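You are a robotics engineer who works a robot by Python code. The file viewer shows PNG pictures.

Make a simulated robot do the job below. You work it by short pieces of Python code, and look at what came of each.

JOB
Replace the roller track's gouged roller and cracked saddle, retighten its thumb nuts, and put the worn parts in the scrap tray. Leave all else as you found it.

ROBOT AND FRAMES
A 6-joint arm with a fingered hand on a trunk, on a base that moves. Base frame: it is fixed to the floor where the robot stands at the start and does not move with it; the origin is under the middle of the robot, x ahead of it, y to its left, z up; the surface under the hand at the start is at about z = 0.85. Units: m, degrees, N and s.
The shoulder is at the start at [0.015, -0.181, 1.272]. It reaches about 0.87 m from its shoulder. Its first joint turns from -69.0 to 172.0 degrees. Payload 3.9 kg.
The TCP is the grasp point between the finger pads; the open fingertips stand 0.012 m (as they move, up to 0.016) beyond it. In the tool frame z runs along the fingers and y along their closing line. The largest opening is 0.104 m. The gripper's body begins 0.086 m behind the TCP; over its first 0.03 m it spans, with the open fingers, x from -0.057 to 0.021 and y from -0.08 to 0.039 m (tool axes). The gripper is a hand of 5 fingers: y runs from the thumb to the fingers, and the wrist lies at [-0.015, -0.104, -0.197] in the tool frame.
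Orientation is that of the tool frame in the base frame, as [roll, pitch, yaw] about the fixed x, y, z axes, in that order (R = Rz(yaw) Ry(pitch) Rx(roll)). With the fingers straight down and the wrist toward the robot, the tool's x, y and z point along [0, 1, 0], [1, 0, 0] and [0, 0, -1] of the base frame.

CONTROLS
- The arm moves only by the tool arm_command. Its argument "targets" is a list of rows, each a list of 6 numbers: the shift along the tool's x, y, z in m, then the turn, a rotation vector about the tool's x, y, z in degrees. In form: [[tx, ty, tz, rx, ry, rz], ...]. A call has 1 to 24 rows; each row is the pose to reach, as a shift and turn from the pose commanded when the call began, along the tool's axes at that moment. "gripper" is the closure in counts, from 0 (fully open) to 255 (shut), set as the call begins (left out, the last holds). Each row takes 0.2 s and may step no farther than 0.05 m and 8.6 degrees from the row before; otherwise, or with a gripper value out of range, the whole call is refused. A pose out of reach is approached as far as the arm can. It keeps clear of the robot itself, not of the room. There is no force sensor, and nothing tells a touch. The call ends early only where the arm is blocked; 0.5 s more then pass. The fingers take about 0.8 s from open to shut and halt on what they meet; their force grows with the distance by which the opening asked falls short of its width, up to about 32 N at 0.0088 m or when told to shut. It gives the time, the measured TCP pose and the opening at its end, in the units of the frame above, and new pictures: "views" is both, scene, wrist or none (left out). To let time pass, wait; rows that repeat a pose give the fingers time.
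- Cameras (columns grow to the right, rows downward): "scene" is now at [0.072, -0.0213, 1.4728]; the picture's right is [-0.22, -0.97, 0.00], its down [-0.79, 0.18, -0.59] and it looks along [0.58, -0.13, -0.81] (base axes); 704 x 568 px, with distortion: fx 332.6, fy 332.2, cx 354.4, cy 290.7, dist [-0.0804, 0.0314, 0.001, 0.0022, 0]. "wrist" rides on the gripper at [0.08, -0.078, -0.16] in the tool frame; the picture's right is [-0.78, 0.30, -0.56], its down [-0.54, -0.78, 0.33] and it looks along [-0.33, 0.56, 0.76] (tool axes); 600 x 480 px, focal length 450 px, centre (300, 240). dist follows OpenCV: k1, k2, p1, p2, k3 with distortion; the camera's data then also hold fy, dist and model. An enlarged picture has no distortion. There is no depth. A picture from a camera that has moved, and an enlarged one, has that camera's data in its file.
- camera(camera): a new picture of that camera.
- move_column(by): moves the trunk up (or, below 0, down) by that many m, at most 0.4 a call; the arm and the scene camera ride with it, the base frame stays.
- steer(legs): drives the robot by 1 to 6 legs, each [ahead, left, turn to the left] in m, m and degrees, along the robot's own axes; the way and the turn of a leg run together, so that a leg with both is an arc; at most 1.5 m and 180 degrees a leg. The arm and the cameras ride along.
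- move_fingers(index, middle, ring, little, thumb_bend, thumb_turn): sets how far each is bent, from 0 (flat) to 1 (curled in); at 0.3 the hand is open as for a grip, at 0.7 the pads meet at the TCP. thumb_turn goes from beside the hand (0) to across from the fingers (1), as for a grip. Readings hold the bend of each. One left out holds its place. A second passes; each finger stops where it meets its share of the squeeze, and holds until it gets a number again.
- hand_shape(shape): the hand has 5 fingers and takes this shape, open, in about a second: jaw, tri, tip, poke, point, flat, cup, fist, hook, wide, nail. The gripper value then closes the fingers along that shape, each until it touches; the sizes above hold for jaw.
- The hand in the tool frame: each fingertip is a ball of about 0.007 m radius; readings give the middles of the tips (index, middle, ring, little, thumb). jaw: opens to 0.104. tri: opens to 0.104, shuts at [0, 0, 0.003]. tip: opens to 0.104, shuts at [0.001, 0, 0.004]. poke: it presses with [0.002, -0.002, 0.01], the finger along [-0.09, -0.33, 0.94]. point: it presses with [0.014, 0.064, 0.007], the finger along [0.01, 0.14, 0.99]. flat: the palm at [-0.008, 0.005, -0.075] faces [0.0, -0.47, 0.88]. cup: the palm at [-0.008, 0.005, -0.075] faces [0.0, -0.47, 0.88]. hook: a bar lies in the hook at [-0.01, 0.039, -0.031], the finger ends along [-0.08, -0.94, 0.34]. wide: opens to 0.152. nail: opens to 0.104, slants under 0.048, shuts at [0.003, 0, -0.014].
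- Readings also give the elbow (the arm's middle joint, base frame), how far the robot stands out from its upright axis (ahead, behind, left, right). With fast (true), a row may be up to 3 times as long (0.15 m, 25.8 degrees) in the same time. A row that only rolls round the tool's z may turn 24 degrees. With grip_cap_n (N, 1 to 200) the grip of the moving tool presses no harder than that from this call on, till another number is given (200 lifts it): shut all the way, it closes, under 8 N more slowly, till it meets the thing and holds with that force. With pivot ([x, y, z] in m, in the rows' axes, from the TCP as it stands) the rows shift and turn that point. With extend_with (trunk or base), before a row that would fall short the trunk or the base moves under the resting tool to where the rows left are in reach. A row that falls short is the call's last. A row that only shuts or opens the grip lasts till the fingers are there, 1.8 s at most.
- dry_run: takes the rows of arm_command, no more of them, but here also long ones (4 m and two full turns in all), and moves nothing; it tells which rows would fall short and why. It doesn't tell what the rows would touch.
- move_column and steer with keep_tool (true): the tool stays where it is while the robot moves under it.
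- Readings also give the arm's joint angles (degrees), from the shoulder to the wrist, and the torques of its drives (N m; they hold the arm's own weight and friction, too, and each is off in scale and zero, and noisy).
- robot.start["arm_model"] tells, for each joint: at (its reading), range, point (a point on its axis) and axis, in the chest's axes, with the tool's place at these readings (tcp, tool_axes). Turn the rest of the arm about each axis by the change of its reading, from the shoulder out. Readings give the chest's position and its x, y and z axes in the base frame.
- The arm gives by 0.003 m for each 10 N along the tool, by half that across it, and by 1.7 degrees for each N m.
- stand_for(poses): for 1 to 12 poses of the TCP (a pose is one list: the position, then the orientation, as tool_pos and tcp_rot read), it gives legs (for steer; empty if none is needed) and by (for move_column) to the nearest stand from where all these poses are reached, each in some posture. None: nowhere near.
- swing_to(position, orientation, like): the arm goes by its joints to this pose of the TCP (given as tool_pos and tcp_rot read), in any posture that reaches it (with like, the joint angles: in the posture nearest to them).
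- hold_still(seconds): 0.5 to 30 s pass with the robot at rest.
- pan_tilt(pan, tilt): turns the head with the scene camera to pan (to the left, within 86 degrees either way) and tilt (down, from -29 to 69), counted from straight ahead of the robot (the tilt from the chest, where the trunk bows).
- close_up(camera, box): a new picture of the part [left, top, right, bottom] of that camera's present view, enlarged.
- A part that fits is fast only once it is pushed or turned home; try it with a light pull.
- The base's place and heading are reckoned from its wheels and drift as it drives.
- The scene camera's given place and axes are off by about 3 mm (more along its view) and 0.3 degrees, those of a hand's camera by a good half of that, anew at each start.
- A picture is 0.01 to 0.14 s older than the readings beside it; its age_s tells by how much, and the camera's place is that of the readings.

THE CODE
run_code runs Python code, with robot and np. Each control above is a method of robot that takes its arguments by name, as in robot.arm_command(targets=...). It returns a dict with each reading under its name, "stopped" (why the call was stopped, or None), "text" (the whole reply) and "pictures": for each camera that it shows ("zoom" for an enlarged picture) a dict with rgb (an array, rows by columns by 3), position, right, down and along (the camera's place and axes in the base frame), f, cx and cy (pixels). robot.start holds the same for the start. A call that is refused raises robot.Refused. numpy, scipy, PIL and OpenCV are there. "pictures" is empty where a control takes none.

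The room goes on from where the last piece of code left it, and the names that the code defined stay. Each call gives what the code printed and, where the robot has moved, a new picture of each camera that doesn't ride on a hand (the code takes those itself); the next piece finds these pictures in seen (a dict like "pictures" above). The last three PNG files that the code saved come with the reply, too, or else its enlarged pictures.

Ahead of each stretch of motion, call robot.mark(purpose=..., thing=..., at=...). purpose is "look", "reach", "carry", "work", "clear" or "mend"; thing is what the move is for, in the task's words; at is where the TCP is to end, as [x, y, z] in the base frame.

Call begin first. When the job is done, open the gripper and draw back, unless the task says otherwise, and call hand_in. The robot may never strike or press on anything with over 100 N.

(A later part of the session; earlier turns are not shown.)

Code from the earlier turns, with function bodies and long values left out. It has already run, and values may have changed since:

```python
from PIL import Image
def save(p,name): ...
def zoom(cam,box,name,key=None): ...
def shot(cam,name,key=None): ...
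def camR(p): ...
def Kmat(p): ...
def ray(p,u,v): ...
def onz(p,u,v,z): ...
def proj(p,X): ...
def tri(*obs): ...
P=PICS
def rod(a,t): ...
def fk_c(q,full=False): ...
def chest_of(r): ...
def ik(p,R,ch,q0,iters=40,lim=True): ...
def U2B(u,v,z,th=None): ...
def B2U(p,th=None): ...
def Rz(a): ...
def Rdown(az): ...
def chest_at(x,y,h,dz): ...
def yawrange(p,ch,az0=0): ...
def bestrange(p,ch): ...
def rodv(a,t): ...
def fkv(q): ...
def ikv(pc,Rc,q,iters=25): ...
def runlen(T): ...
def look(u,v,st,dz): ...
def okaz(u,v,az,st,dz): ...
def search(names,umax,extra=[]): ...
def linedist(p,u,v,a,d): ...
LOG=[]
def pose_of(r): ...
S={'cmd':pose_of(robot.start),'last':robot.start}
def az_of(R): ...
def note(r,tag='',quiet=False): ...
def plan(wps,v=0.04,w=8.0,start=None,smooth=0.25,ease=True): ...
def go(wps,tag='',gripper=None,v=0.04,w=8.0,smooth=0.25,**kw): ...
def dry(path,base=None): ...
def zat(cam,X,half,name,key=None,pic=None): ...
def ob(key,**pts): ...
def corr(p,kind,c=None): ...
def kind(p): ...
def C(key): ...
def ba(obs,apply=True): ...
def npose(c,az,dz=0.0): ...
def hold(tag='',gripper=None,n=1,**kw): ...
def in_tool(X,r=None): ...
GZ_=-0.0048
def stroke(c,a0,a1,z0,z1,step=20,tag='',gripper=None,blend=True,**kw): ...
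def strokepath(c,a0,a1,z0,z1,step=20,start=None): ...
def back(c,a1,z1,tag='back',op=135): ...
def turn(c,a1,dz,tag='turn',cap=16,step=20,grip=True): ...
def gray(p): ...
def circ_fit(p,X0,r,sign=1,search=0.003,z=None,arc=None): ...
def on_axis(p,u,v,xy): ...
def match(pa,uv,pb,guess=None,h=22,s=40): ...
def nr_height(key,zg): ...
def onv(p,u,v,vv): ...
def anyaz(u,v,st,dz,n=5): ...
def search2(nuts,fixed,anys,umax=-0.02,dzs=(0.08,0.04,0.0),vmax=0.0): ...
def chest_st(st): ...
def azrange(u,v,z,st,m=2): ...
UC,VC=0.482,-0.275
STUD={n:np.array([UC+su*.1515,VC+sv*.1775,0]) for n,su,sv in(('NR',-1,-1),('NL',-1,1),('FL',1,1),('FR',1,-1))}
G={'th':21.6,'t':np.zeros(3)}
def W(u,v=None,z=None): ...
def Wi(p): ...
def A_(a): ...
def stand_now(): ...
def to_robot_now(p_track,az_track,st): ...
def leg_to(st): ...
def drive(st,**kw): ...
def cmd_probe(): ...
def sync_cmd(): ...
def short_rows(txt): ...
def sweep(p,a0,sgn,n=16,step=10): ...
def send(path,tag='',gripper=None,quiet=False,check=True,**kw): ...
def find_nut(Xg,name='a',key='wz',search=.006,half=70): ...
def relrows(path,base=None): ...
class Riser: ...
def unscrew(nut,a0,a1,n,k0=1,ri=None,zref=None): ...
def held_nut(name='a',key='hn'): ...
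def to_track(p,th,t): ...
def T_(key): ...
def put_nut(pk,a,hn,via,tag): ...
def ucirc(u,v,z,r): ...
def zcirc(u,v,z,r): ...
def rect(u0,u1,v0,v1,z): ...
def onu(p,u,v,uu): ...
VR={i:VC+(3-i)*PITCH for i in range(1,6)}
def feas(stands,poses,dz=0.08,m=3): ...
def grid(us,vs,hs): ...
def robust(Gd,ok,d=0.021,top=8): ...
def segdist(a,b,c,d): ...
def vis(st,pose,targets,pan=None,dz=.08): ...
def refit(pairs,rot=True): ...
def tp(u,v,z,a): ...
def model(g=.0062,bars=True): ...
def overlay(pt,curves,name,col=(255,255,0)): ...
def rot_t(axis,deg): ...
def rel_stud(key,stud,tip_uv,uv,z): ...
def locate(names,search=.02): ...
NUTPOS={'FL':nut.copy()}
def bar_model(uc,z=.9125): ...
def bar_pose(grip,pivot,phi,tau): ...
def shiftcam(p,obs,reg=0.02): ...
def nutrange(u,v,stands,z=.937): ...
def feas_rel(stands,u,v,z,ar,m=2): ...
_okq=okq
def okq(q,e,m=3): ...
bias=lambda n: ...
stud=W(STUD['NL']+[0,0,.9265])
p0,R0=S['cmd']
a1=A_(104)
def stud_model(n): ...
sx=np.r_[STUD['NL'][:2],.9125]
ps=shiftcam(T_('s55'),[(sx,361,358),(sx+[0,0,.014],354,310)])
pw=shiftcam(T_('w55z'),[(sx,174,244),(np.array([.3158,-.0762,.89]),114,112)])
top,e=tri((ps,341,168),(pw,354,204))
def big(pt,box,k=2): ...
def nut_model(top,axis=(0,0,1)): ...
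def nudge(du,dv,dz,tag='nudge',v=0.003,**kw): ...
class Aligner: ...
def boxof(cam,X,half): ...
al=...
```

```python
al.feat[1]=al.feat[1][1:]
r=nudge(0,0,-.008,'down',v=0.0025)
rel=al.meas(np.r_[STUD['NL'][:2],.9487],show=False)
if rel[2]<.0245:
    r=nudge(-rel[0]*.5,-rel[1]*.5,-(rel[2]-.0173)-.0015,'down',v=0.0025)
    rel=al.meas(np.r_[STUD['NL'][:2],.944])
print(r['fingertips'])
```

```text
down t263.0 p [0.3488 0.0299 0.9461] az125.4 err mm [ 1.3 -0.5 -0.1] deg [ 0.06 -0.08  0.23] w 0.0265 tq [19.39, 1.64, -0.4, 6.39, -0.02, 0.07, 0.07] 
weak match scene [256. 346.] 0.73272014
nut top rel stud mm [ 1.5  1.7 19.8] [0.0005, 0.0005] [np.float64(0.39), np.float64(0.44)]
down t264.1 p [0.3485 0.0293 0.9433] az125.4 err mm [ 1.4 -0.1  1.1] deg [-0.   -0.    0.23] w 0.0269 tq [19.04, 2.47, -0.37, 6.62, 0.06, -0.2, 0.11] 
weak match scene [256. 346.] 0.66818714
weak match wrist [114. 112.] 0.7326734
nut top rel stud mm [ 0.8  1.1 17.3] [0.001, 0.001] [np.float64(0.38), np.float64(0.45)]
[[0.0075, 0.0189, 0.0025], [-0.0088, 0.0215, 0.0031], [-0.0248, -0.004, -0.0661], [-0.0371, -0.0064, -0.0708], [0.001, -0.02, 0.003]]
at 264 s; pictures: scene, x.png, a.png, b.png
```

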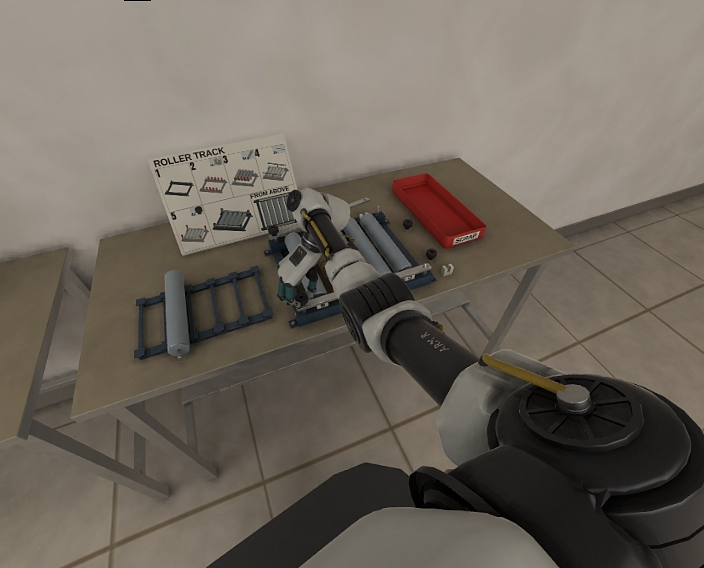

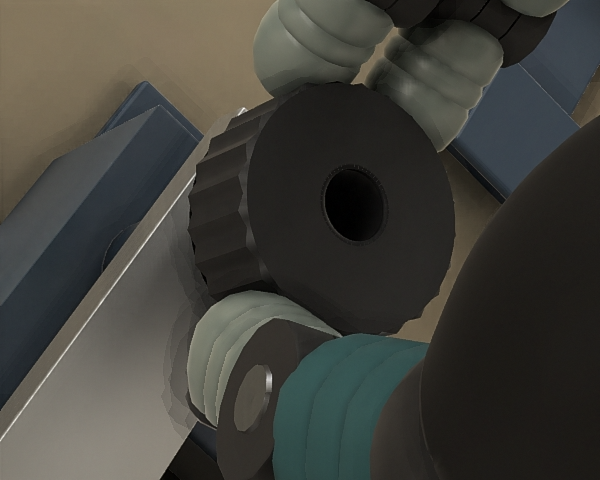

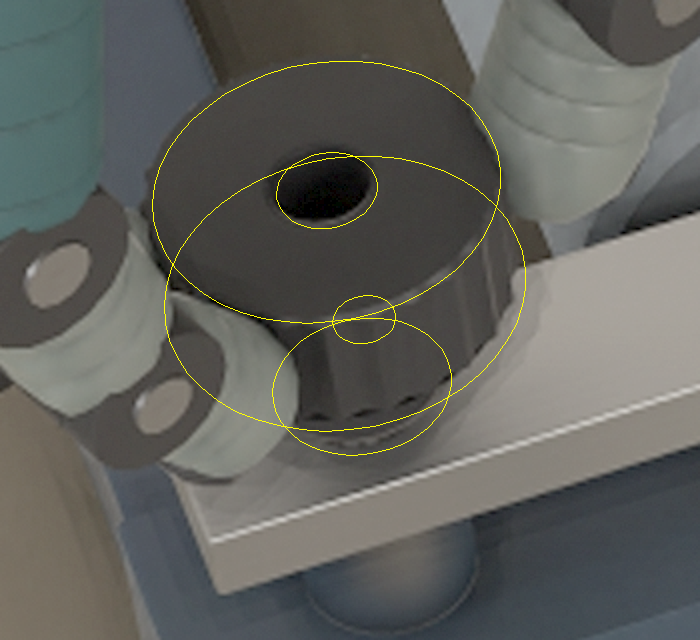

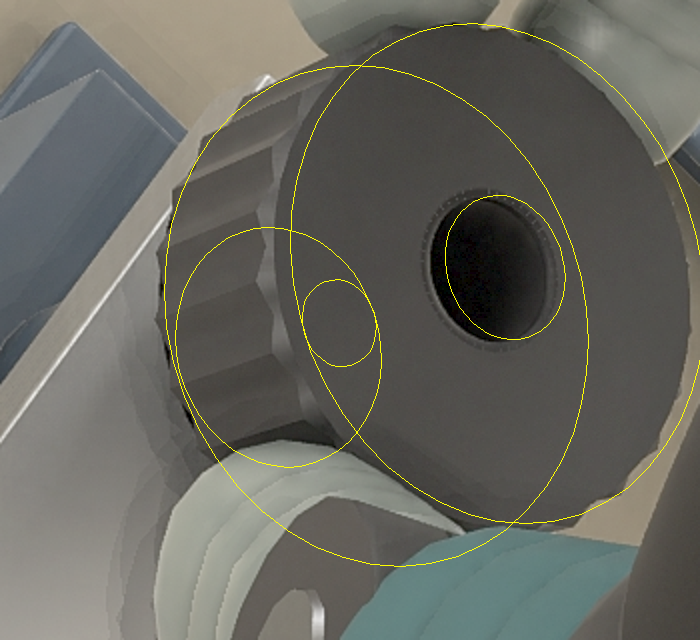

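```python
def rigid_turn(c,a1,dz,tag='turn',step=18):
    p0,R0=S['cmd'];a0=S['az'];n=int(np.ceil(abs(a1-a0)/step+1));k=np.ones(n);k[0]=k[-1]=.5;s=np.cumsum(k)/k.sum();c=np.r_[c[:2],0]
    r=send([(c+Rz((a1-a0)*t)@(p0-c)+[0,0,dz*t],Rz((a1-a0)*t)@R0) for t in s],tag);S['az']=a1;return r
nut=W(STUD['NL']+[-.0004,.0012,.94]);a0=A_(-100);S['az']=a1
print('axis in cmd tool frame',S['cmd'][1].T@(nut-S['cmd'][0]))
robot.mark(purpose='work',thing='near left thumb nut',at=nut.tolist())
r=rigid_turn(nut,a0,-.001);print(r['fingertips'])
m=find_nut(nut+[0,0,.003],'c','w56z')
r=back(nut,a1,GZ_+.003)
rel=al.meas(np.r_[STUD['NL'][:2],.943])
def scene_h(stud,ref,feats,box,zg):
    zoom('scene',box,'x','sh');p=T_('sh');obs=[]
    for uv,Xk in feats:
        m,q=match(ref,uv,p,h=14,s=30)
        if q>.8:obs.append((Xk,*m))
    p['position']=p['position']+0;q=shiftcam(p,obs,.05);c,sc=circ_fit(q,np.r_[STUD[stud][:2],zg],.0043,search=.003)
    return on_axis(q,*c,STUD[stud]),len(obs),round(sc,2)
print(scene_h('NL',al.ref[0],al.feat[0],al.box[0],.943))
```

```text
axis in cmd tool frame [-0.0031 -0.0006  0.0022]
turn t267.2 p [0.3533 0.0326 0.942 ] az-78.7 err mm [0.2 1.9 0.8] deg [ 0.35 -0.75  0.13] w 0.0245 tq [18.19, 1.7, -0.56, 5.81, -1.83, -0.63, 0.14] 
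[[0.008, 0.0158, 0.0036], [-0.0095, 0.0189, 0.0035], [-0.0248, -0.004, -0.0661], [-0.0371, -0.0064, -0.0708], [-0.0006, -0.0215, 0.0025]]
nut px [305.5 242.6] score 0.43 off mm [-0.   1.1  0. ]
back t271.1 p [0.3498 0.029  0.9383] az125.4 err mm [ 0.2 -0.5  0.1] deg [ 0.48 -0.15  0.23] w 0.0496 tq [19.93, 2.72, -0.49, 6.31, 0.02, 0.03, 0.12] 
weak match wrist [114. 112.] 0.68006635
nut top rel stud mm [-0.3 -0.  17.8] [0.0, 0.0] [np.float64(0.38), np.float64(0.44)]
(array([ 0.3305, -0.0975,  0.9439]), 3, np.float64(0.38))
at 271 s; pictures: scene, a.png, b.png, x.png
```

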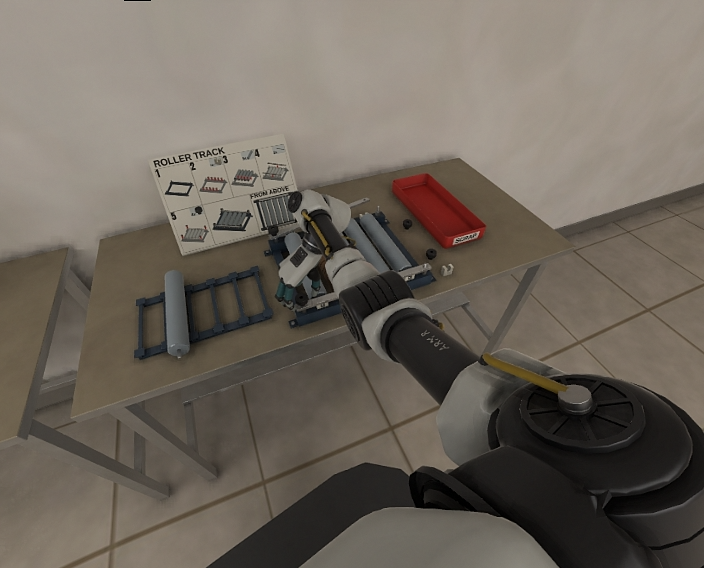

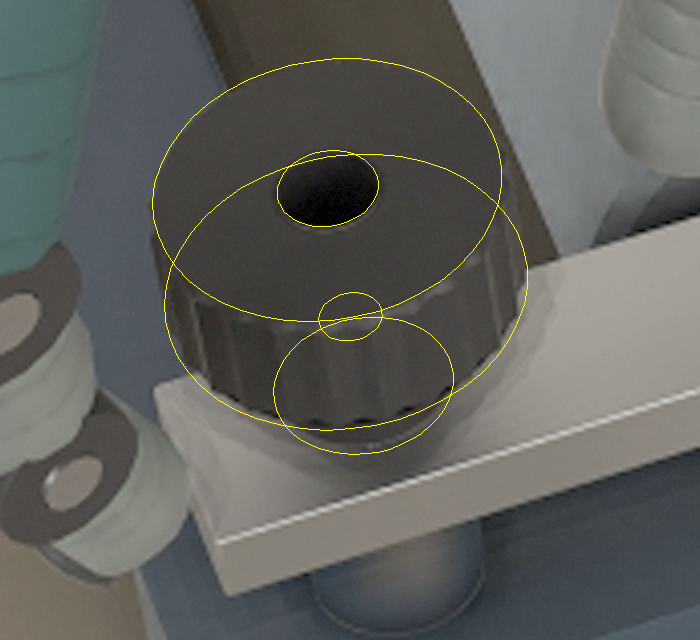

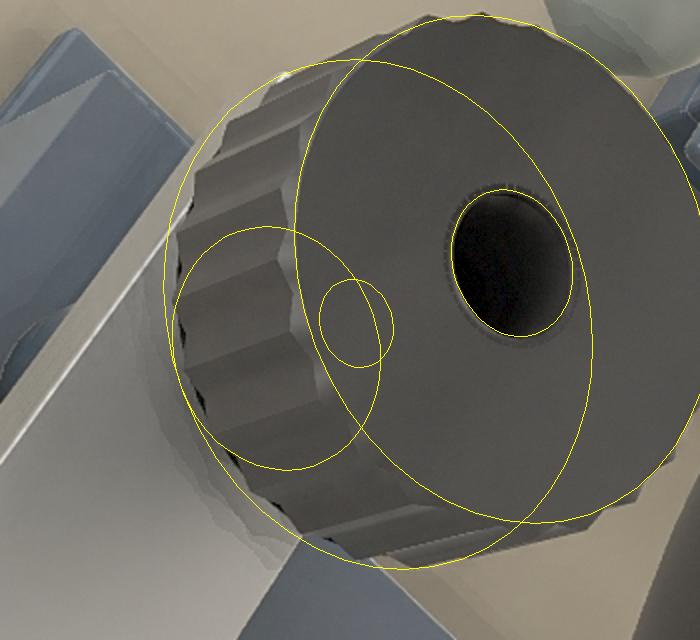

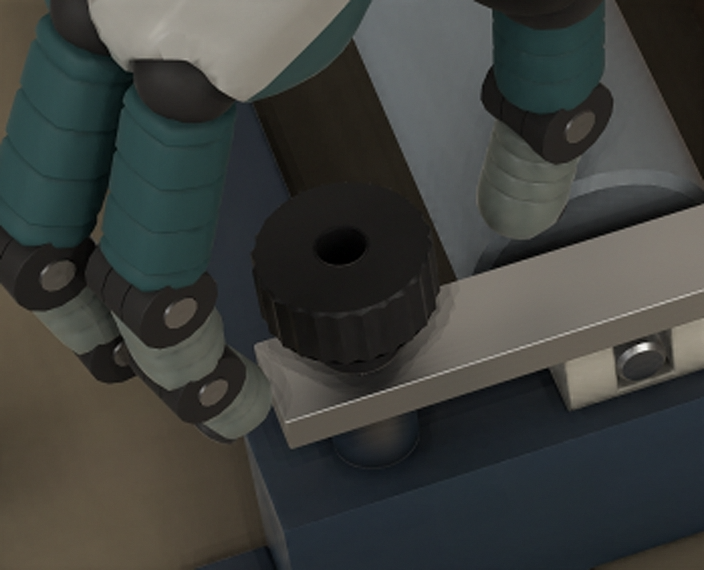

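```python
r=turn(nut,a0,-.0015)
r=back(nut,a1,GZ_+.0025)
print(scene_h('NL',al.ref[0],al.feat[0],al.box[0],.943))
```

```text
turn t275.3 p [0.352  0.0345 0.9385] az-78.7 err mm [1.2 3.  1.8] deg [ 0.45 -0.73  0.13] w 0.0251 tq [19.75, 2.58, -0.34, 6.23, -2.12, -0.03, 0.27] 
back t279.2 p [0.351  0.0293 0.9378] az125.2 err mm [ 1.4 -0.2  0.1] deg [ 0.14 -0.02  0.03] w 0.0485 tq [19.07, 1.71, -0.39, 6.64, 0.0, 0.03, 0.04] 
(array([ 0.3305, -0.0975,  0.9432]), 3, np.float64(0.39))
at 279 s; pictures: scene, x.png
```

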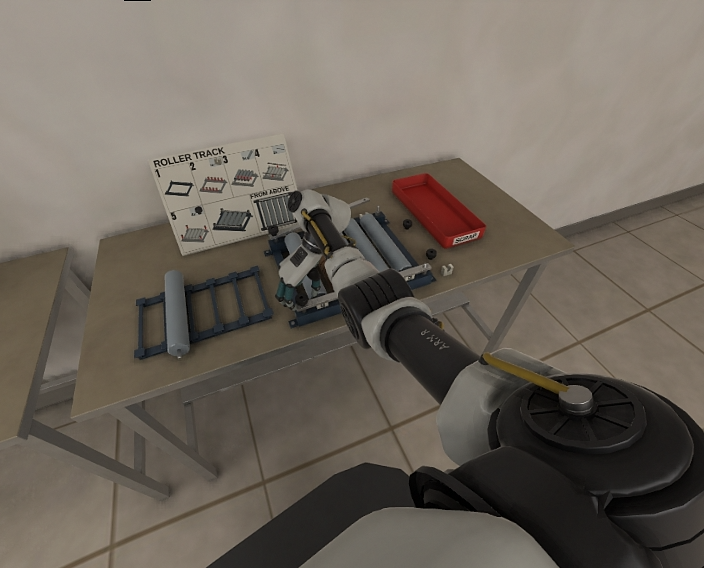

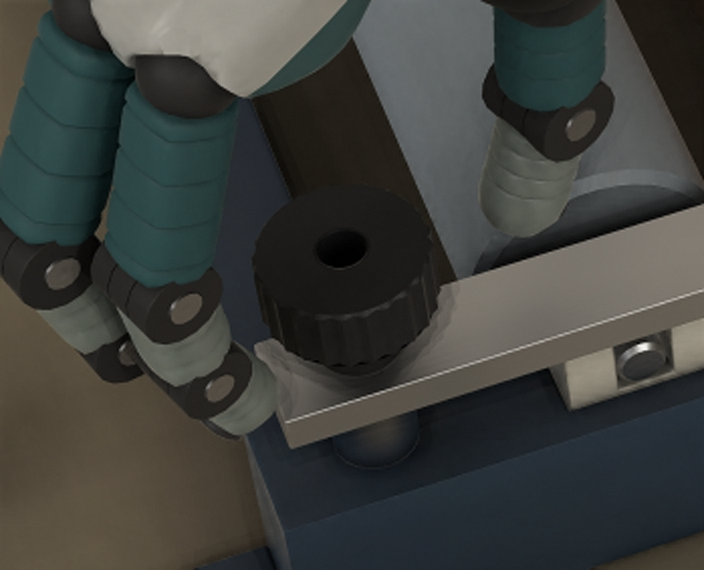

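```python
nut+=[.0005,.0007,0];NUTPOS['NL_N']=Wi(nut)
r=turn(nut,a0,-.001)
robot.mark(purpose='reach',thing='near bar',at=W(.3305,-.45,.9125).tolist())
p0,R0=S['cmd']
path=[S['cmd']]+plan([(p0+[0,0,.033],Rdown(A_(-88))),tp(.335,-.25,.975,-50),tp(.3305,-.43,.962,-6),tp(.3305,-.450,.95,0)])
r=send(path,'above near bar',gripper=135)
print(scene_h('NL',al.ref[0],al.feat[0],al.box[0],.9425))
z=zoom('wrist',[150,240,400,440],'x','w57z');overlay(T_('w57z'),bar_model(.3305),'a')
zat('scene',W(.3305,-.45,.92),30,'b','s57z')
```

```text
turn t283.7 p [0.3524 0.0339 0.9368] az-78.8 err mm [1.1 1.7 0.1] deg [ 0.23 -0.67  0.03] w 0.0246 tq [19.55, 1.89, -0.23, 6.19, -1.9, 0.34, 0.3] 
above near bar t288.1 p [ 0.4789 -0.299   0.9495] az21.2 err mm [ 0.8  0.  -0.5] deg [ 0.35 -0.08  0.03] w 0.0494 tq [11.0, 12.91, -0.39, 5.64, -0.84, 0.86, 0.14] 
(array([ 0.3305, -0.0976,  0.9425]), 3, np.float64(0.41))
at 288 s; pictures: scene, x.png, a.png, b.png
```

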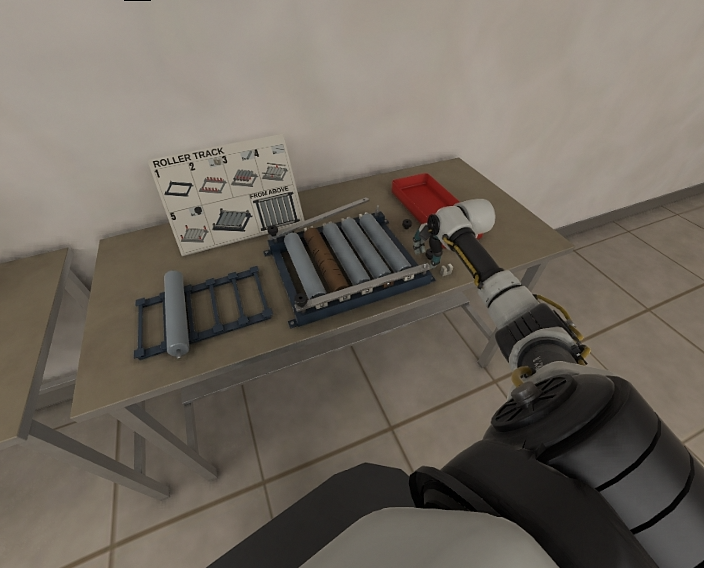

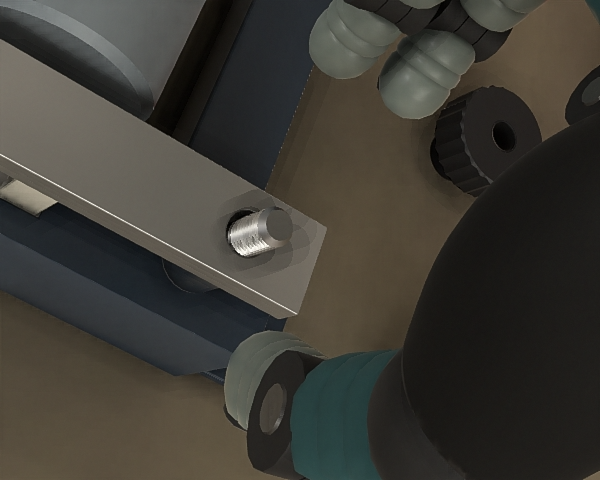

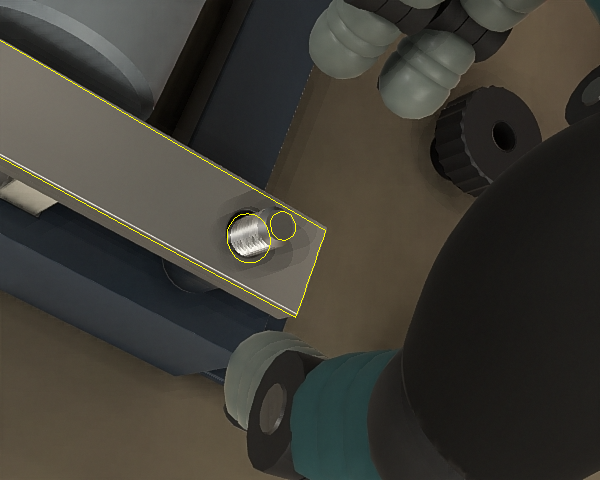

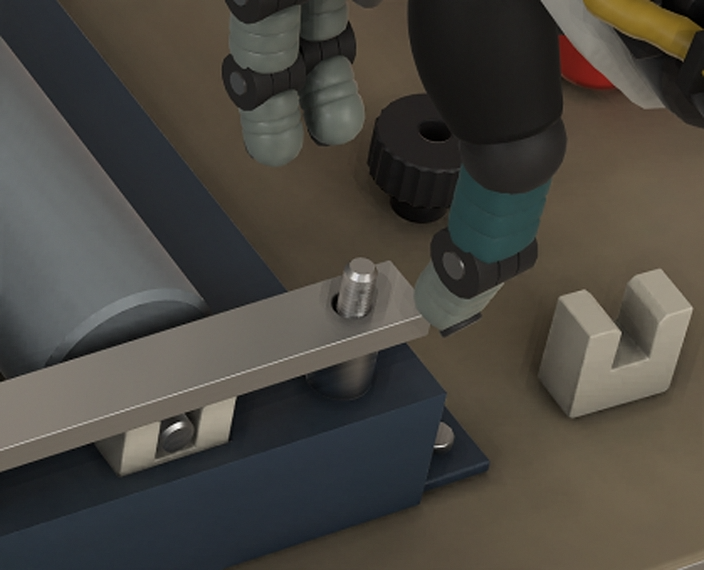

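```python
r=go([tp(.3310,-.450,.925,0),tp(.3310,-.450,.9125,0)],'at near bar',v=0.012,gripper=160);print(Wi(r['tool_pos']))
z=zoom('wrist',[150,240,400,440],'x','w58z');overlay(T_('w58z'),bar_model(.3305),'a')
r=hold('grip',gripper=255,grip_cap_n=12);print(r['fingertips'])
gp=S['cmd'];NEARBAR_GP=gp
zoom('wrist',[150,240,400,440],'b','w59z')
robot.mark(purpose='work',thing='near bar',at=bar_pose(gp,STUD['NL'],-14,0)[0].tolist())
r=send([bar_pose(gp,STUD['NL'],0,t) for t in(.3,.8,1.4,2,2.6,3.2,3.8,4.3,4.6)],'tilt');print(r['fingertips'],Wi(r['tool_pos']))
zoom('wrist',[150,240,400,440],'b','w60z');zat('scene',W(.3305,-.45,.92),30,'c','s60z')
```

```text
at near bar t289.5 p [ 0.4808 -0.2972  0.9109] az21.1 err mm [ 2.2  1.7 -1.6] deg [ 0.35 -0.08 -0.07] w 0.0366 tq [11.54, 12.16, -0.43, 5.77, -0.79, 0.85, 0.12] 
[ 0.3337 -0.4493  0.9109]
grip t290.9 p [ 0.4807 -0.2971  0.9108] az21.1 err mm [ 2.1  1.8 -1.7] deg [ 0.32  0.01 -0.07] w 0.0177 tq [12.0, 12.19, -0.59, 5.71, -0.78, 0.79, 0.08] 
[[0.0093, 0.014, 0.0043], [-0.0072, 0.0143, 0.0038], [-0.0248, -0.0071, -0.0543], [-0.0367, -0.0084, -0.0612], [0.0003, -0.0181, 0.0027]]
tilt t292.9 p [ 0.481  -0.2982  0.9385] az21.3 err mm [ 2.9 -0.6 -2.3] deg [ 0.54 -0.    0.14] w 0.0145 tq [12.22, 12.57, -0.23, 5.28, -1.01, 0.73, -0.04] 
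[[0.0093, 0.014, 0.0043], [-0.0089, 0.0138, 0.0044], [-0.0243, -0.0045, -0.0654], [-0.0374, -0.0065, -0.071], [-0.0004, -0.0158, 0.0031]] [ 0.3335 -0.4503  0.9385]
at 293 s; pictures: scene, a.png, b.png, c.png
```

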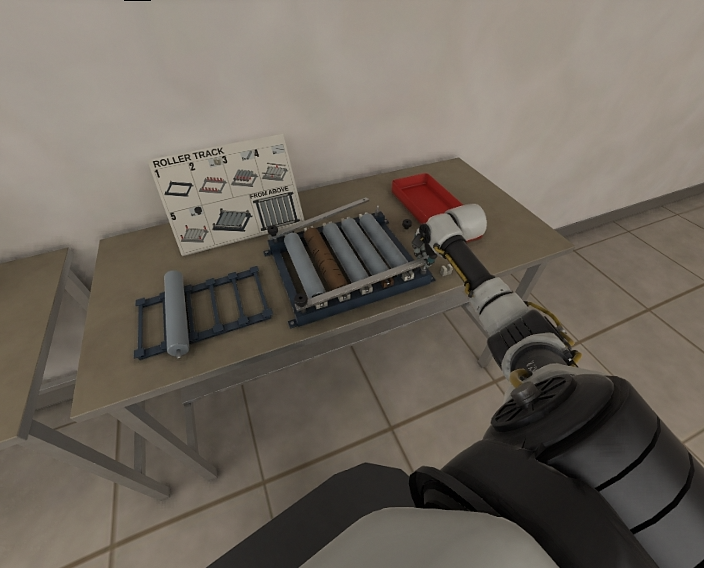

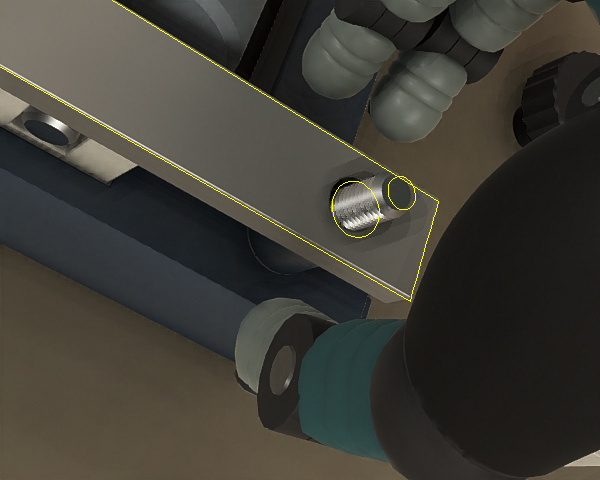

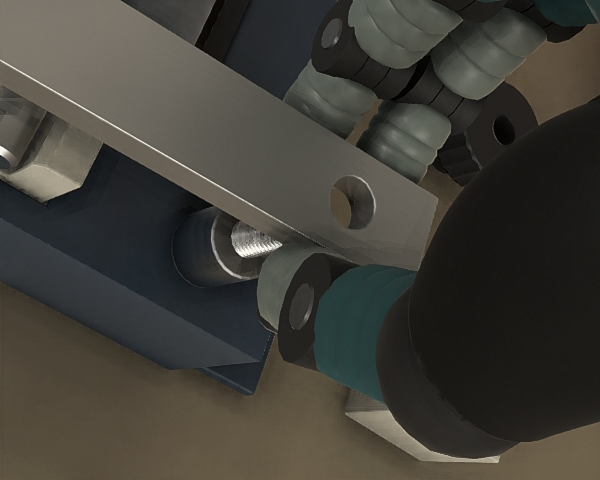

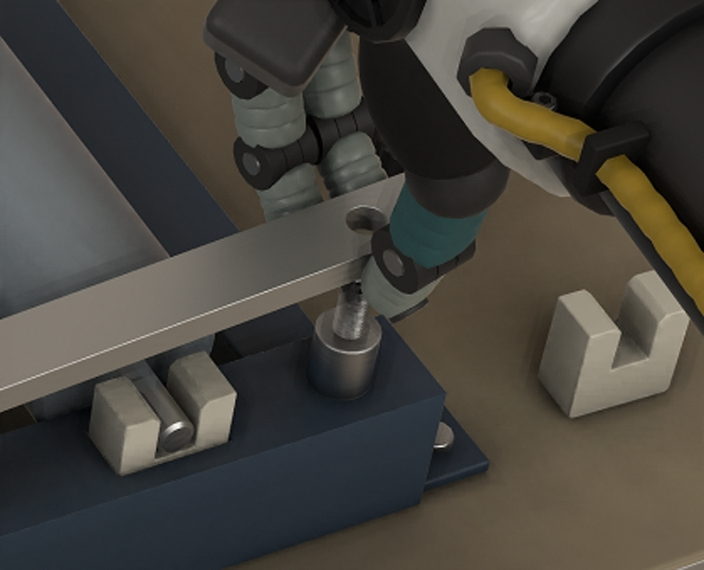

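```python
seq=[(0,5.0),(-.5,5.2),(-2,5.2),(-4,5.2),(-6,4.8),(-8.5,3.8),(-11,2.6),(-13,1.6),(-14,0.8),(-14,0),(-14,-.6),(-14,-1.1),(-14,-1.4)]
r=send([bar_pose(gp,STUD['NL'],f,t) for f,t in seq],'swing');print(r['fingertips'],Wi(r['tool_pos']))
zoom('wrist',[150,240,400,440],'a','w61z');zat('scene',W(STUD['NL']+[0,-.05,.915]),35,'c','s61L');zat('scene',W(.30,-.30,.915),75,'b','s61R')
```

```text
swing t296.6 p [ 0.3969 -0.3196  0.9016] az7.2 err mm [ 1.6  0.4 -2.3] deg [ 0.32 -0.16  0.02] w 0.0145 tq [7.6, 13.73, -0.3, 4.63, -1.14, 0.7, 0.16] 
[[0.0093, 0.014, 0.0043], [-0.0091, 0.0139, 0.0033], [-0.0243, -0.0045, -0.0654], [-0.0374, -0.0065, -0.071], [-0.0004, -0.0158, 0.0031]] [ 0.2473 -0.4399  0.9016]
at 297 s; pictures: scene, a.png, c.png, b.png
```

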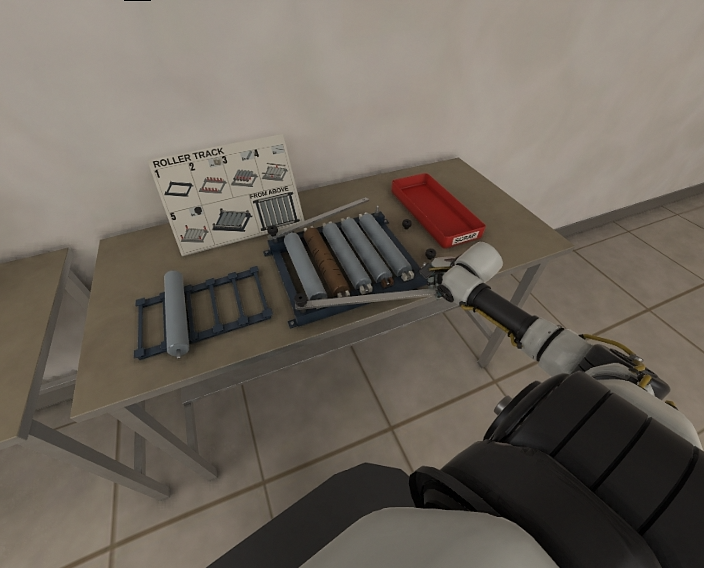

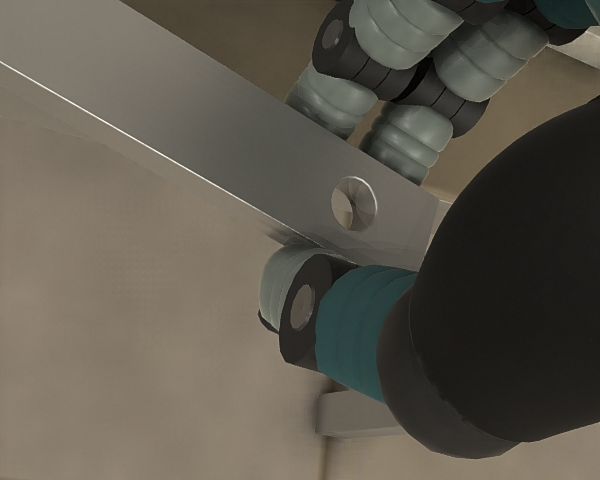

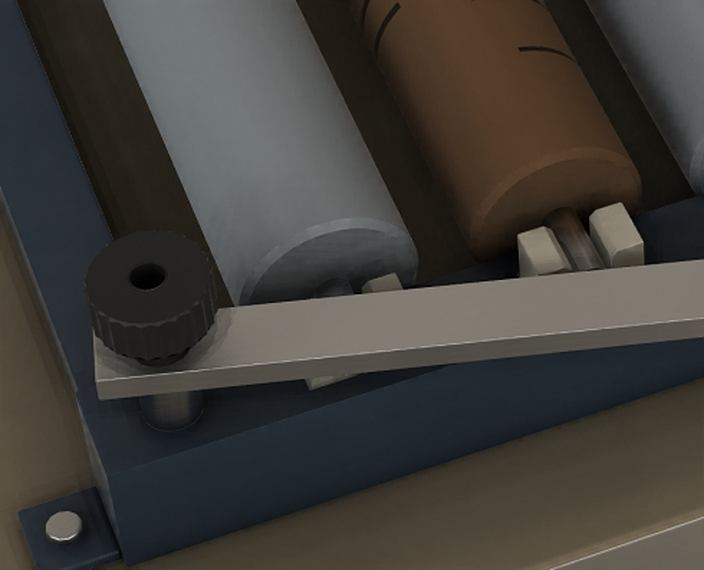

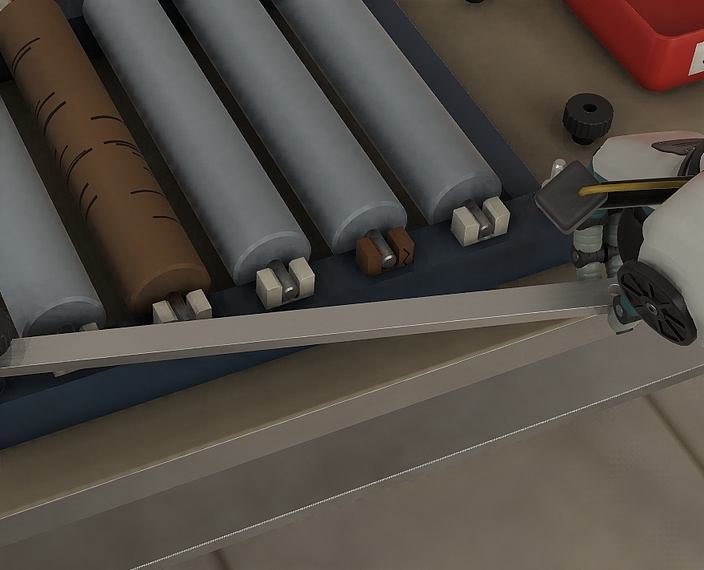

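```python
robot.mark(purpose='clear',thing='near bar',at=W(.27,-.40,.985).tolist())
r=hold('open',gripper=150);NEARBAR_REL=(Wi(r['tool_pos']),-14)
zoom('wrist',[150,240,400,440],'a','w62z');zat('scene',W(.30,-.30,.915),75,'b','s62R')
okq=_okq
def okq(q,e,m=3): return _okq(q,e,m)&(q[:,1]<68)
Gd=grid(np.arange(-.24,-.039,.02),np.arange(-.7,.081,.02),range(15,76,5))
def both(u,v,a,z0=.91,z1=.985): return feas(Gd,[(u,v,z0,a),(u,v,z1,a)]).all(1)
OK=dict(r2=both(UC,VR[2],90),r4=both(UC,VR[4],90),tray=both(.615,-.672,90,.89,.985),spare=both(.467,.215,90,.895,.985),rack1=both(.467,.022,90,.895,.985),
 sad90=both(.3305,VR[4],90,.9,.95),sad0=both(.3305,VR[4],0,.9,.95),new90=both(.334,-.54,90,.875,.95),new0=both(.334,-.54,0,.875,.95),
 trayS=feas(Gd,[(.47,-.66,z,a) for a in(-60,-30,0,30,60,90,120) for z in(.875,.95)]).reshape(len(Gd),7,2).all(2).any(1))
for combo in(['r2','r4','tray','sad90','new90','trayS'],['r2','r4','tray'],['r2','r4','sad90','new90','trayS'],['r2','r4','sad90','new90'],['r2','r4','sad0','new0'],['sad90','new90','trayS'],['sad0','new0','trayS'],['r2','spare'],['r2','r4','spare'],['r4','rack1']):
    ok=np.all([OK[c] for c in combo],0);print(combo,ok.sum(),robust(Gd,ok,top=4))
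```

```text
open t298.2 p [ 0.3968 -0.3193  0.9019] az7.1 err mm [ 1.5  0.7 -2. ] deg [ 0.31 -0.06 -0.07] w 0.0424 tq [7.0, 13.21, -0.5, 4.01, -1.07, 0.68, 0.07] 
['r2', 'r4', 'tray', 'sad90', 'new90', 'trayS'] 1 [(0.02, [-0.08, -0.6, 50.0])]
['r2', 'r4', 'tray'] 34 [(0.04, [-0.04, -0.56, 40.0]), (0.04, [-0.04, -0.54, 40.0]), (0.04, [-0.04, -0.52, 40.0]), (0.04, [-0.04, -0.5, 40.0])]
['r2', 'r4', 'sad90', 'new90', 'trayS'] 70 [(0.04, [-0.12, -0.26, 15.0]), (0.04, [-0.1, -0.3, 15.0]), (0.028, [-0.12, -0.28, 15.0]), (0.028, [-0.12, -0.24, 15.0])]
['r2', 'r4', 'sad90', 'new90'] 72 [(0.04, [-0.12, -0.26, 15.0]), (0.04, [-0.1, -0.3, 15.0]), (0.028, [-0.12, -0.28, 15.0]), (0.028, [-0.12, -0.24, 15.0])]
['r2', 'r4', 'sad0', 'new0'] 26 [(0.04, [-0.1, -0.66, 75.0]), (0.028, [-0.12, -0.64, 70.0]), (0.028, [-0.12, -0.66, 75.0]), (0.028, [-0.1, -0.68, 75.0])]
['sad90', 'new90', 'trayS'] 663 [(0.126, [-0.24, -0.7, 50.0]), (0.122, [-0.24, -0.66, 45.0]), (0.122, [-0.22, -0.7, 50.0]), (0.12, [-0.24, -0.7, 45.0])]
['sad0', 'new0', 'trayS'] 199 [(0.1, [-0.24, -0.7, 60.0]), (0.1, [-0.24, -0.68, 60.0]), (0.1, [-0.24, -0.66, 60.0]), (0.082, [-0.24, -0.7, 65.0])]
['r2', 'spare'] 70 [(0.045, [-0.1, 0.04, 25.0]), (0.045, [-0.1, 0.06, 25.0]), (0.04, [-0.1, 0.08, 20.0]), (0.04, [-0.12, 0.06, 25.0])]
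['r2', 'r4', 'spare'] 10 [(0.02, [-0.1, -0.02, 25.0]), (0.02, [-0.1, 0.0, 25.0]), (0.02, [-0.1, 0.02, 25.0]), (0.02, [-0.08, 0.0, 25.0])]
['r4', 'rack1'] 243 [(0.072, [-0.04, -0.02, 20.0]), (0.063, [-0.06, -0.04, 20.0]), (0.063, [-0.04, 0.0, 20.0]), (0.063, [-0.1, -0.12, 25.0])]
at 298 s; pictures: scene, a.png, b.png
```

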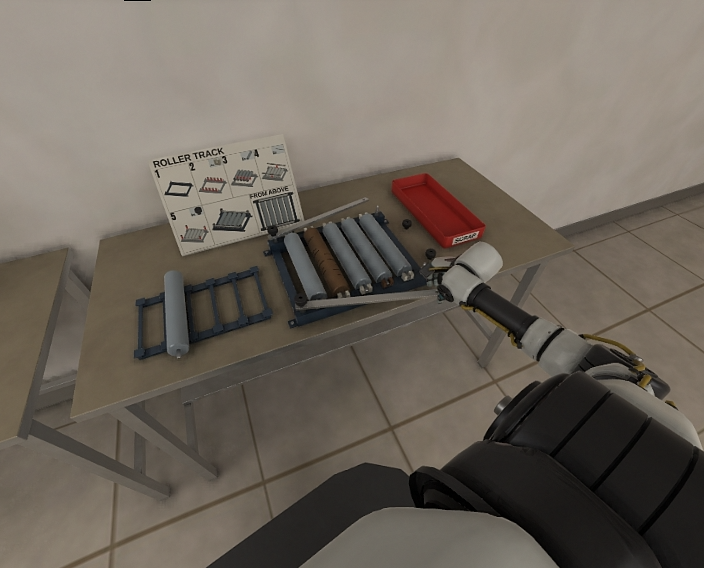

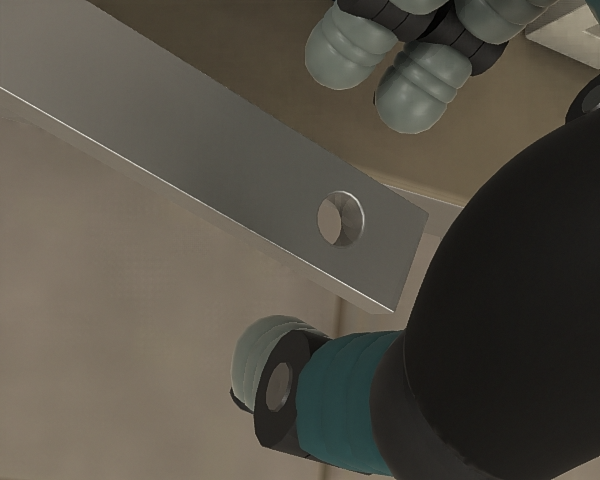

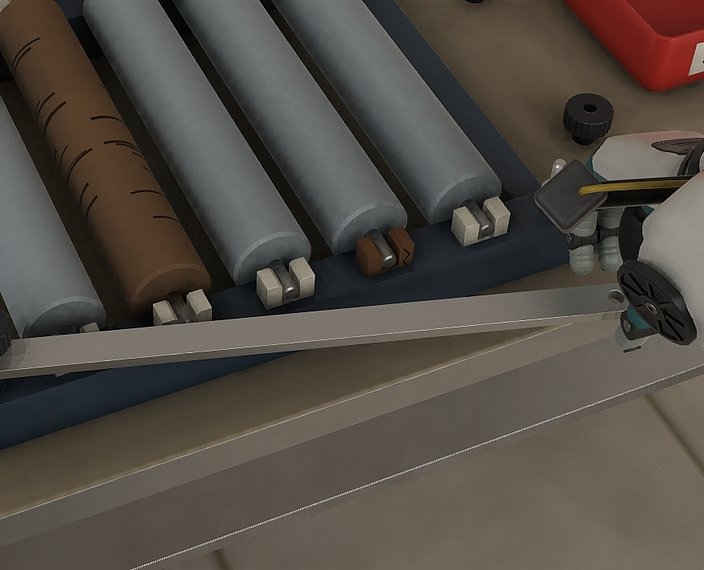

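```python
def logof(tag,i=-1): return [l for l in LOG if l[0]==tag][i][1]
def cam_in_tool(key,r):
    p=C(key);t,R=pose_of(r);q=dict(p);q['position']=R.T@(p['position']-t)
    for k in('right','down','along'):q[k]=R.T@p[k]
    return q
ct=cam_in_tool('w2f',logof('above NR'));print(ct['position'])
print('opening .052: tips',logof('above NR')['fingertips'])
for n,uv,x in(('idx DIP',(307,41),.0155),('idx tip',(292,101),.0075),('thumb IP',(231,389),.009),('thumb tip',(217,361),-.0005),('ring knuckle',(483,145),-.017)):print(n,onu(ct,*uv,x))
cf=cam_in_tool('w2',logof('above NR'))
for n,uv,x in(('idx DIP',(302,226),.0155),('idx PIP',(334,196),.016),('thumb IP',(262,410),.009)):print(n,onu(cf,*uv,x))
cf=cam_in_tool('w1',LOG[1][1]);print('open',LOG[1][1]['fingertips'])
for n,uv,x in(('idx DIP',(315,204),.0155),('idx PIP',(342,191),.016),('thumb IP',(250,445),.009)):print(n,onu(cf,*uv,x))
cf=cam_in_tool('w3',logof('grip',0));print('nut',logof('grip',0)['fingertips'])
for n,uv,x in(('idx DIP',(291,245),.0165),('idx PIP',(326,210),.0165),('thumb IP',(272,376),.009)):print(n,onu(cf,*uv,x))
Image.fromarray(big(P['w1'],(200,150,450,480),2)['rgb']).save('a.png');Image.fromarray(big(P['w2'],(200,150,450,480),2)['rgb']).save('b.png')
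```

```text
[ 0.0828 -0.0777 -0.1606]
opening .052: tips [[0.0073, 0.0341, 0.0042], [-0.0092, 0.033, 0.0039], [-0.0251, -0.0063, -0.0544], [-0.0375, -0.008, -0.062], [-0.0009, -0.0338, 0.0024]]
idx DIP [ 0.0155  0.0459 -0.0051]
idx tip [0.0075 0.0374 0.0085]
thumb IP [ 0.009  -0.0407 -0.015 ]
thumb tip [-0.0005 -0.029   0.0149]
ring knuckle [-0.017   0.0224 -0.0404]
idx DIP [ 0.0155  0.0438 -0.0047]
idx PIP [ 0.016   0.0501 -0.0269]
thumb IP [ 0.009  -0.0404 -0.0144]
open [[0.0081, 0.0589, 0.003], [-0.0091, 0.0584, 0.0045], [-0.0246, -0.007, -0.0524], [-0.0371, -0.0085, -0.0561], [-0.0001, -0.0595, 0.0021]]
idx DIP [ 0.0155  0.0469 -0.0149]
idx PIP [ 0.016   0.0419 -0.0368]
thumb IP [ 0.009  -0.056  -0.0192]
nut [[0.009, 0.0167, 0.0046], [-0.0087, 0.0172, 0.0028], [-0.0251, -0.0061, -0.0659], [-0.0366, -0.0059, -0.0694], [0.0, -0.0198, 0.0031]]
idx DIP [ 0.0165  0.0343 -0.0035]
idx PIP [ 0.0165  0.0443 -0.0256]
thumb IP [ 0.009  -0.0266 -0.0139]
at 298 s; pictures: a.png, b.png
```

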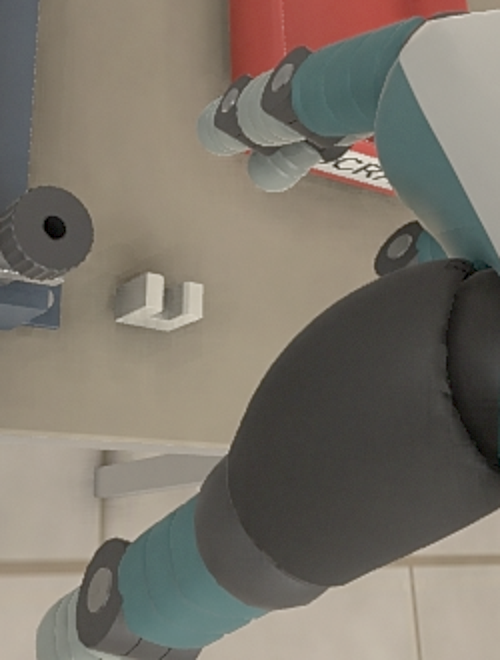

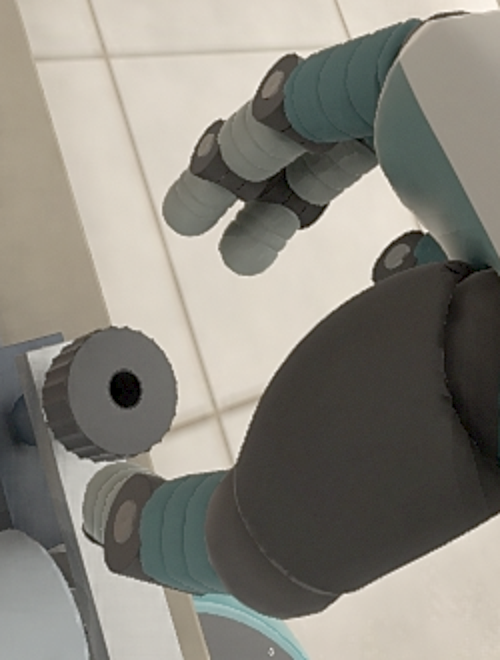

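```python
def okq(q,e,m=3): return _okq(q,e,m)&(q[:,1]<72)
Gd=grid(np.arange(-.16,-.039,.01),np.arange(-.72,-.40,.01),range(35,71,5))
for dz in(.08,.04,0):
    poses=[(UC,VR[2],.91,90),(UC,VR[2],.975,90),(UC,VR[4],.91,90),(UC,VR[4],.975,90),(.602,-.665,.89,90),(.602,-.665,.975,90),(.3305,VR[4],.9,90),(.3305,VR[4],.945,90),(.334,-.54,.875,90),(.334,-.54,.94,90)]
    Fm=feas(Gd,poses,dz,2);ok=Fm.all(1);print(dz,ok.sum(),robust(Gd,ok,top=5))
    ok=Fm[:,:6].all(1);print('   rollers only',ok.sum(),robust(Gd,ok,top=3))
def to_rob(key,tag_r):
    x,y,h=tag_r;return to_track(C(key),h,np.array([x,y,0]))
Image.fromarray(big(P['s13'],(300,400,520,568),3)['rgb']).save('a.png');Image.fromarray(big(P['s21'],(270,400,490,568),3)['rgb']).save('b.png');Image.fromarray(big(P['s22'],(230,400,450,568),3)['rgb']).save('c.png')
```

```text
0.08 19 [(0.02, [-0.09, -0.56, 45.0]), (0.014, [-0.09, -0.57, 45.0]), (0.014, [-0.08, -0.6, 50.0]), (0.01, [-0.1, -0.57, 45.0]), (0.01, [-0.1, -0.56, 45.0])]
   rollers only 225 [(0.051, [-0.04, -0.54, 40.0]), (0.05, [-0.04, -0.55, 40.0]), (0.05, [-0.04, -0.53, 40.0])]
0.04 14 [(0.01, [-0.1, -0.56, 40.0]), (0.01, [-0.1, -0.55, 40.0]), (0.01, [-0.1, -0.54, 40.0]), (0.01, [-0.09, -0.54, 40.0]), (0.01, [-0.11, -0.58, 45.0])]
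   rollers only 277 [(0.057, [-0.04, -0.56, 40.0]), (0.051, [-0.05, -0.55, 40.0]), (0.05, [-0.05, -0.56, 40.0])]
0 9 [(0.01, [-0.12, -0.56, 40.0]), (0.01, [-0.11, -0.57, 40.0]), (0.01, [-0.11, -0.56, 40.0]), (0.01, [-0.1, -0.56, 40.0]), (0.01, [-0.11, -0.6, 45.0])]
   rollers only 329 [(0.058, [-0.04, -0.47, 35.0]), (0.054, [-0.04, -0.46, 35.0]), (0.051, [-0.04, -0.45, 35.0])]
at 298 s; pictures: a.png, b.png, c.png
```

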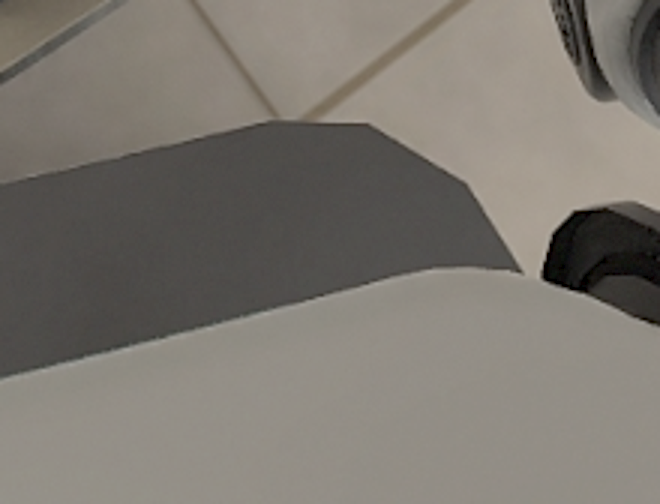

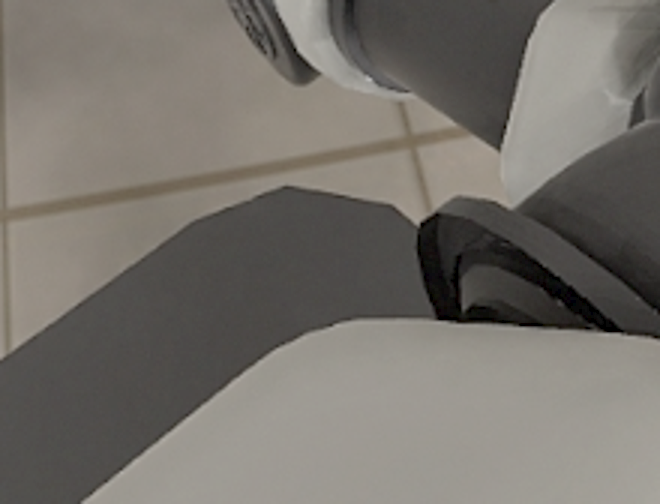

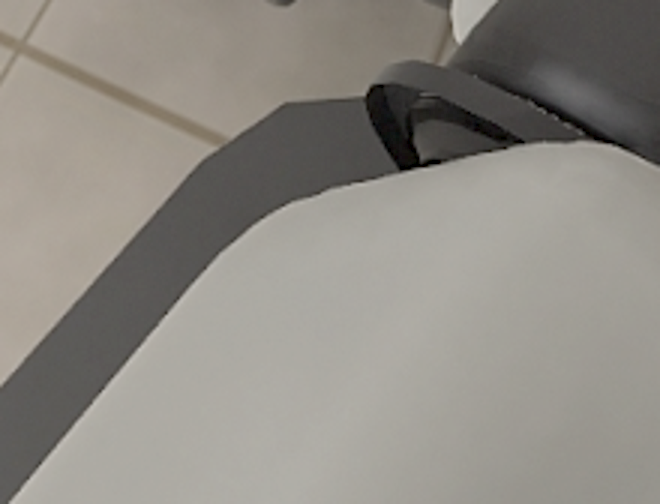

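```python
def rob_pose_for(key):
    pos=P[key]['position'];best=None
    for l in LOG:
        r=l[1]
        if 'chest position' in r:
            d=np.linalg.norm(np.array(r['chest position'])[:2]-pos[:2])
            pan=r['head pan, tilt'][0];h=r['robot x, y, heading'][2];dh=abs((np.degrees(np.arctan2(P[key]['along'][1],P[key]['along'][0]))-h-pan+180)%360-180)
            if dh<1 and d<.13 and(best is None or dh<best[0]):best=(dh,r['robot x, y, heading'])
    return best[1]
ps_=[to_rob(k,rob_pose_for(k)) for k in('s13','s21','s22')];org=[(300,400),(270,400),(230,400)]
for nm,pts in(('c1',[(270,121),(193,221),(201,161)]),('c2',[(369,124),(286,186),(286,103)]),('c3',[(467,183),(393,205),None])):
    print(nm,tri(*[(p,o[0]+(uv[0]+.5)/3-.5,o[1]+(uv[1]+.5)/3-.5) for p,o,uv in zip(ps_,org,pts) if uv]))
```

```text
c1 (array([ 0.1575, -0.0887,  1.089 ]), [0.0022, 0.0027, 0.0008])
c2 (array([ 0.1461, -0.1303,  1.0899]), [0.002, 0.0023, 0.0005])
c3 (array([ 0.1154, -0.1684,  1.0721]), [0.002, 0.002])
at 298 s; pictures: none, as the robot has not moved
```

```python
stT=(-.088,-.562,45)
for i in(2,4):print(i,vis(stT,(UC,VR[i],.94,90),[[.3305,VR[i],.9],[.6335,VR[i],.905]],pan=-20))
print('saddle',vis(stT,(.3305,VR[4],.92,90),[[.3305,VR[4],.89]],pan=-20))
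p0,R0=S['cmd'];wp=to_robot_now([UC-.04,VR[2]-.03,1.0],90,stT);print(Wi(wp[0]),az_of(wp[1])-G['th'])
r=go([(p0+[0,0,.05],R0),tp(.28,-.36,.99,-8),tp(.30,-.15,1.0,35),wp],'up',gripper=120)
robot.mark(purpose='reach',thing='gouged roller',at=W(UC,VR[2],.912).tolist())
r=drive(stT);print(sync_cmd())
s=C(robot.camera(camera='scene')['pictures']['scene'])
for n,nm in(('NR','a'),('FR','b')):z=zat('scene',W(STUD[n]+[0,-.015,.89]),30,nm,'s63'+n,s);print(n,proj(C(z),W(STUD[n]+[0,0,.9265])),proj(C(z),W(np.r_[STUD[n][:2]+[0,-.0338],.857])))
z=zat('scene',W(STUD['NL']+[0,.0,.91]),30,'c','s63NL',s);print(proj(C(z),W(STUD['NL']+[0,0,.942])))
```

```text
2 [np.float64(0.098), np.float64(-0.014)]
4 [np.float64(0.078), np.float64(-0.032)]
saddle [np.float64(0.006)]
[0.3436 0.0102 1.    ] 57.129690254800266
up t301.8 p [0.3252 0.1362 1.0008] az78.5 err mm [1.1 1.3 0.8] deg [ 0.29 -0.06  0.2 ] w 0.0532 tq [17.08, -0.07, -0.21, 6.84, -0.09, 0.7, 0.1] 
drive t306.8 p [ 0.5024 -0.064   1.0012] az111.5 err mm [-4.5  1.9  1.2] deg [0.32 0.02 0.3 ] w 0.0532 tq [17.9, -0.33, -0.31, 6.6, -0.24, 0.69, 0.04] 
leg [-0.119 -0.617 32.87 ] now [-0.0883 -0.5638 45.0297] [0.664, 0.324, 0.284, 0.288] None
[ 0.0009 -0.0005 -0.0007]
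NR [268.5187 174.9885] [449.905  377.7125]
FR [288.5666 169.2939] [420.2777 388.1312]
[293.8303 192.714 ]
at 307 s; pictures: scene, a.png, b.png, c.png
```

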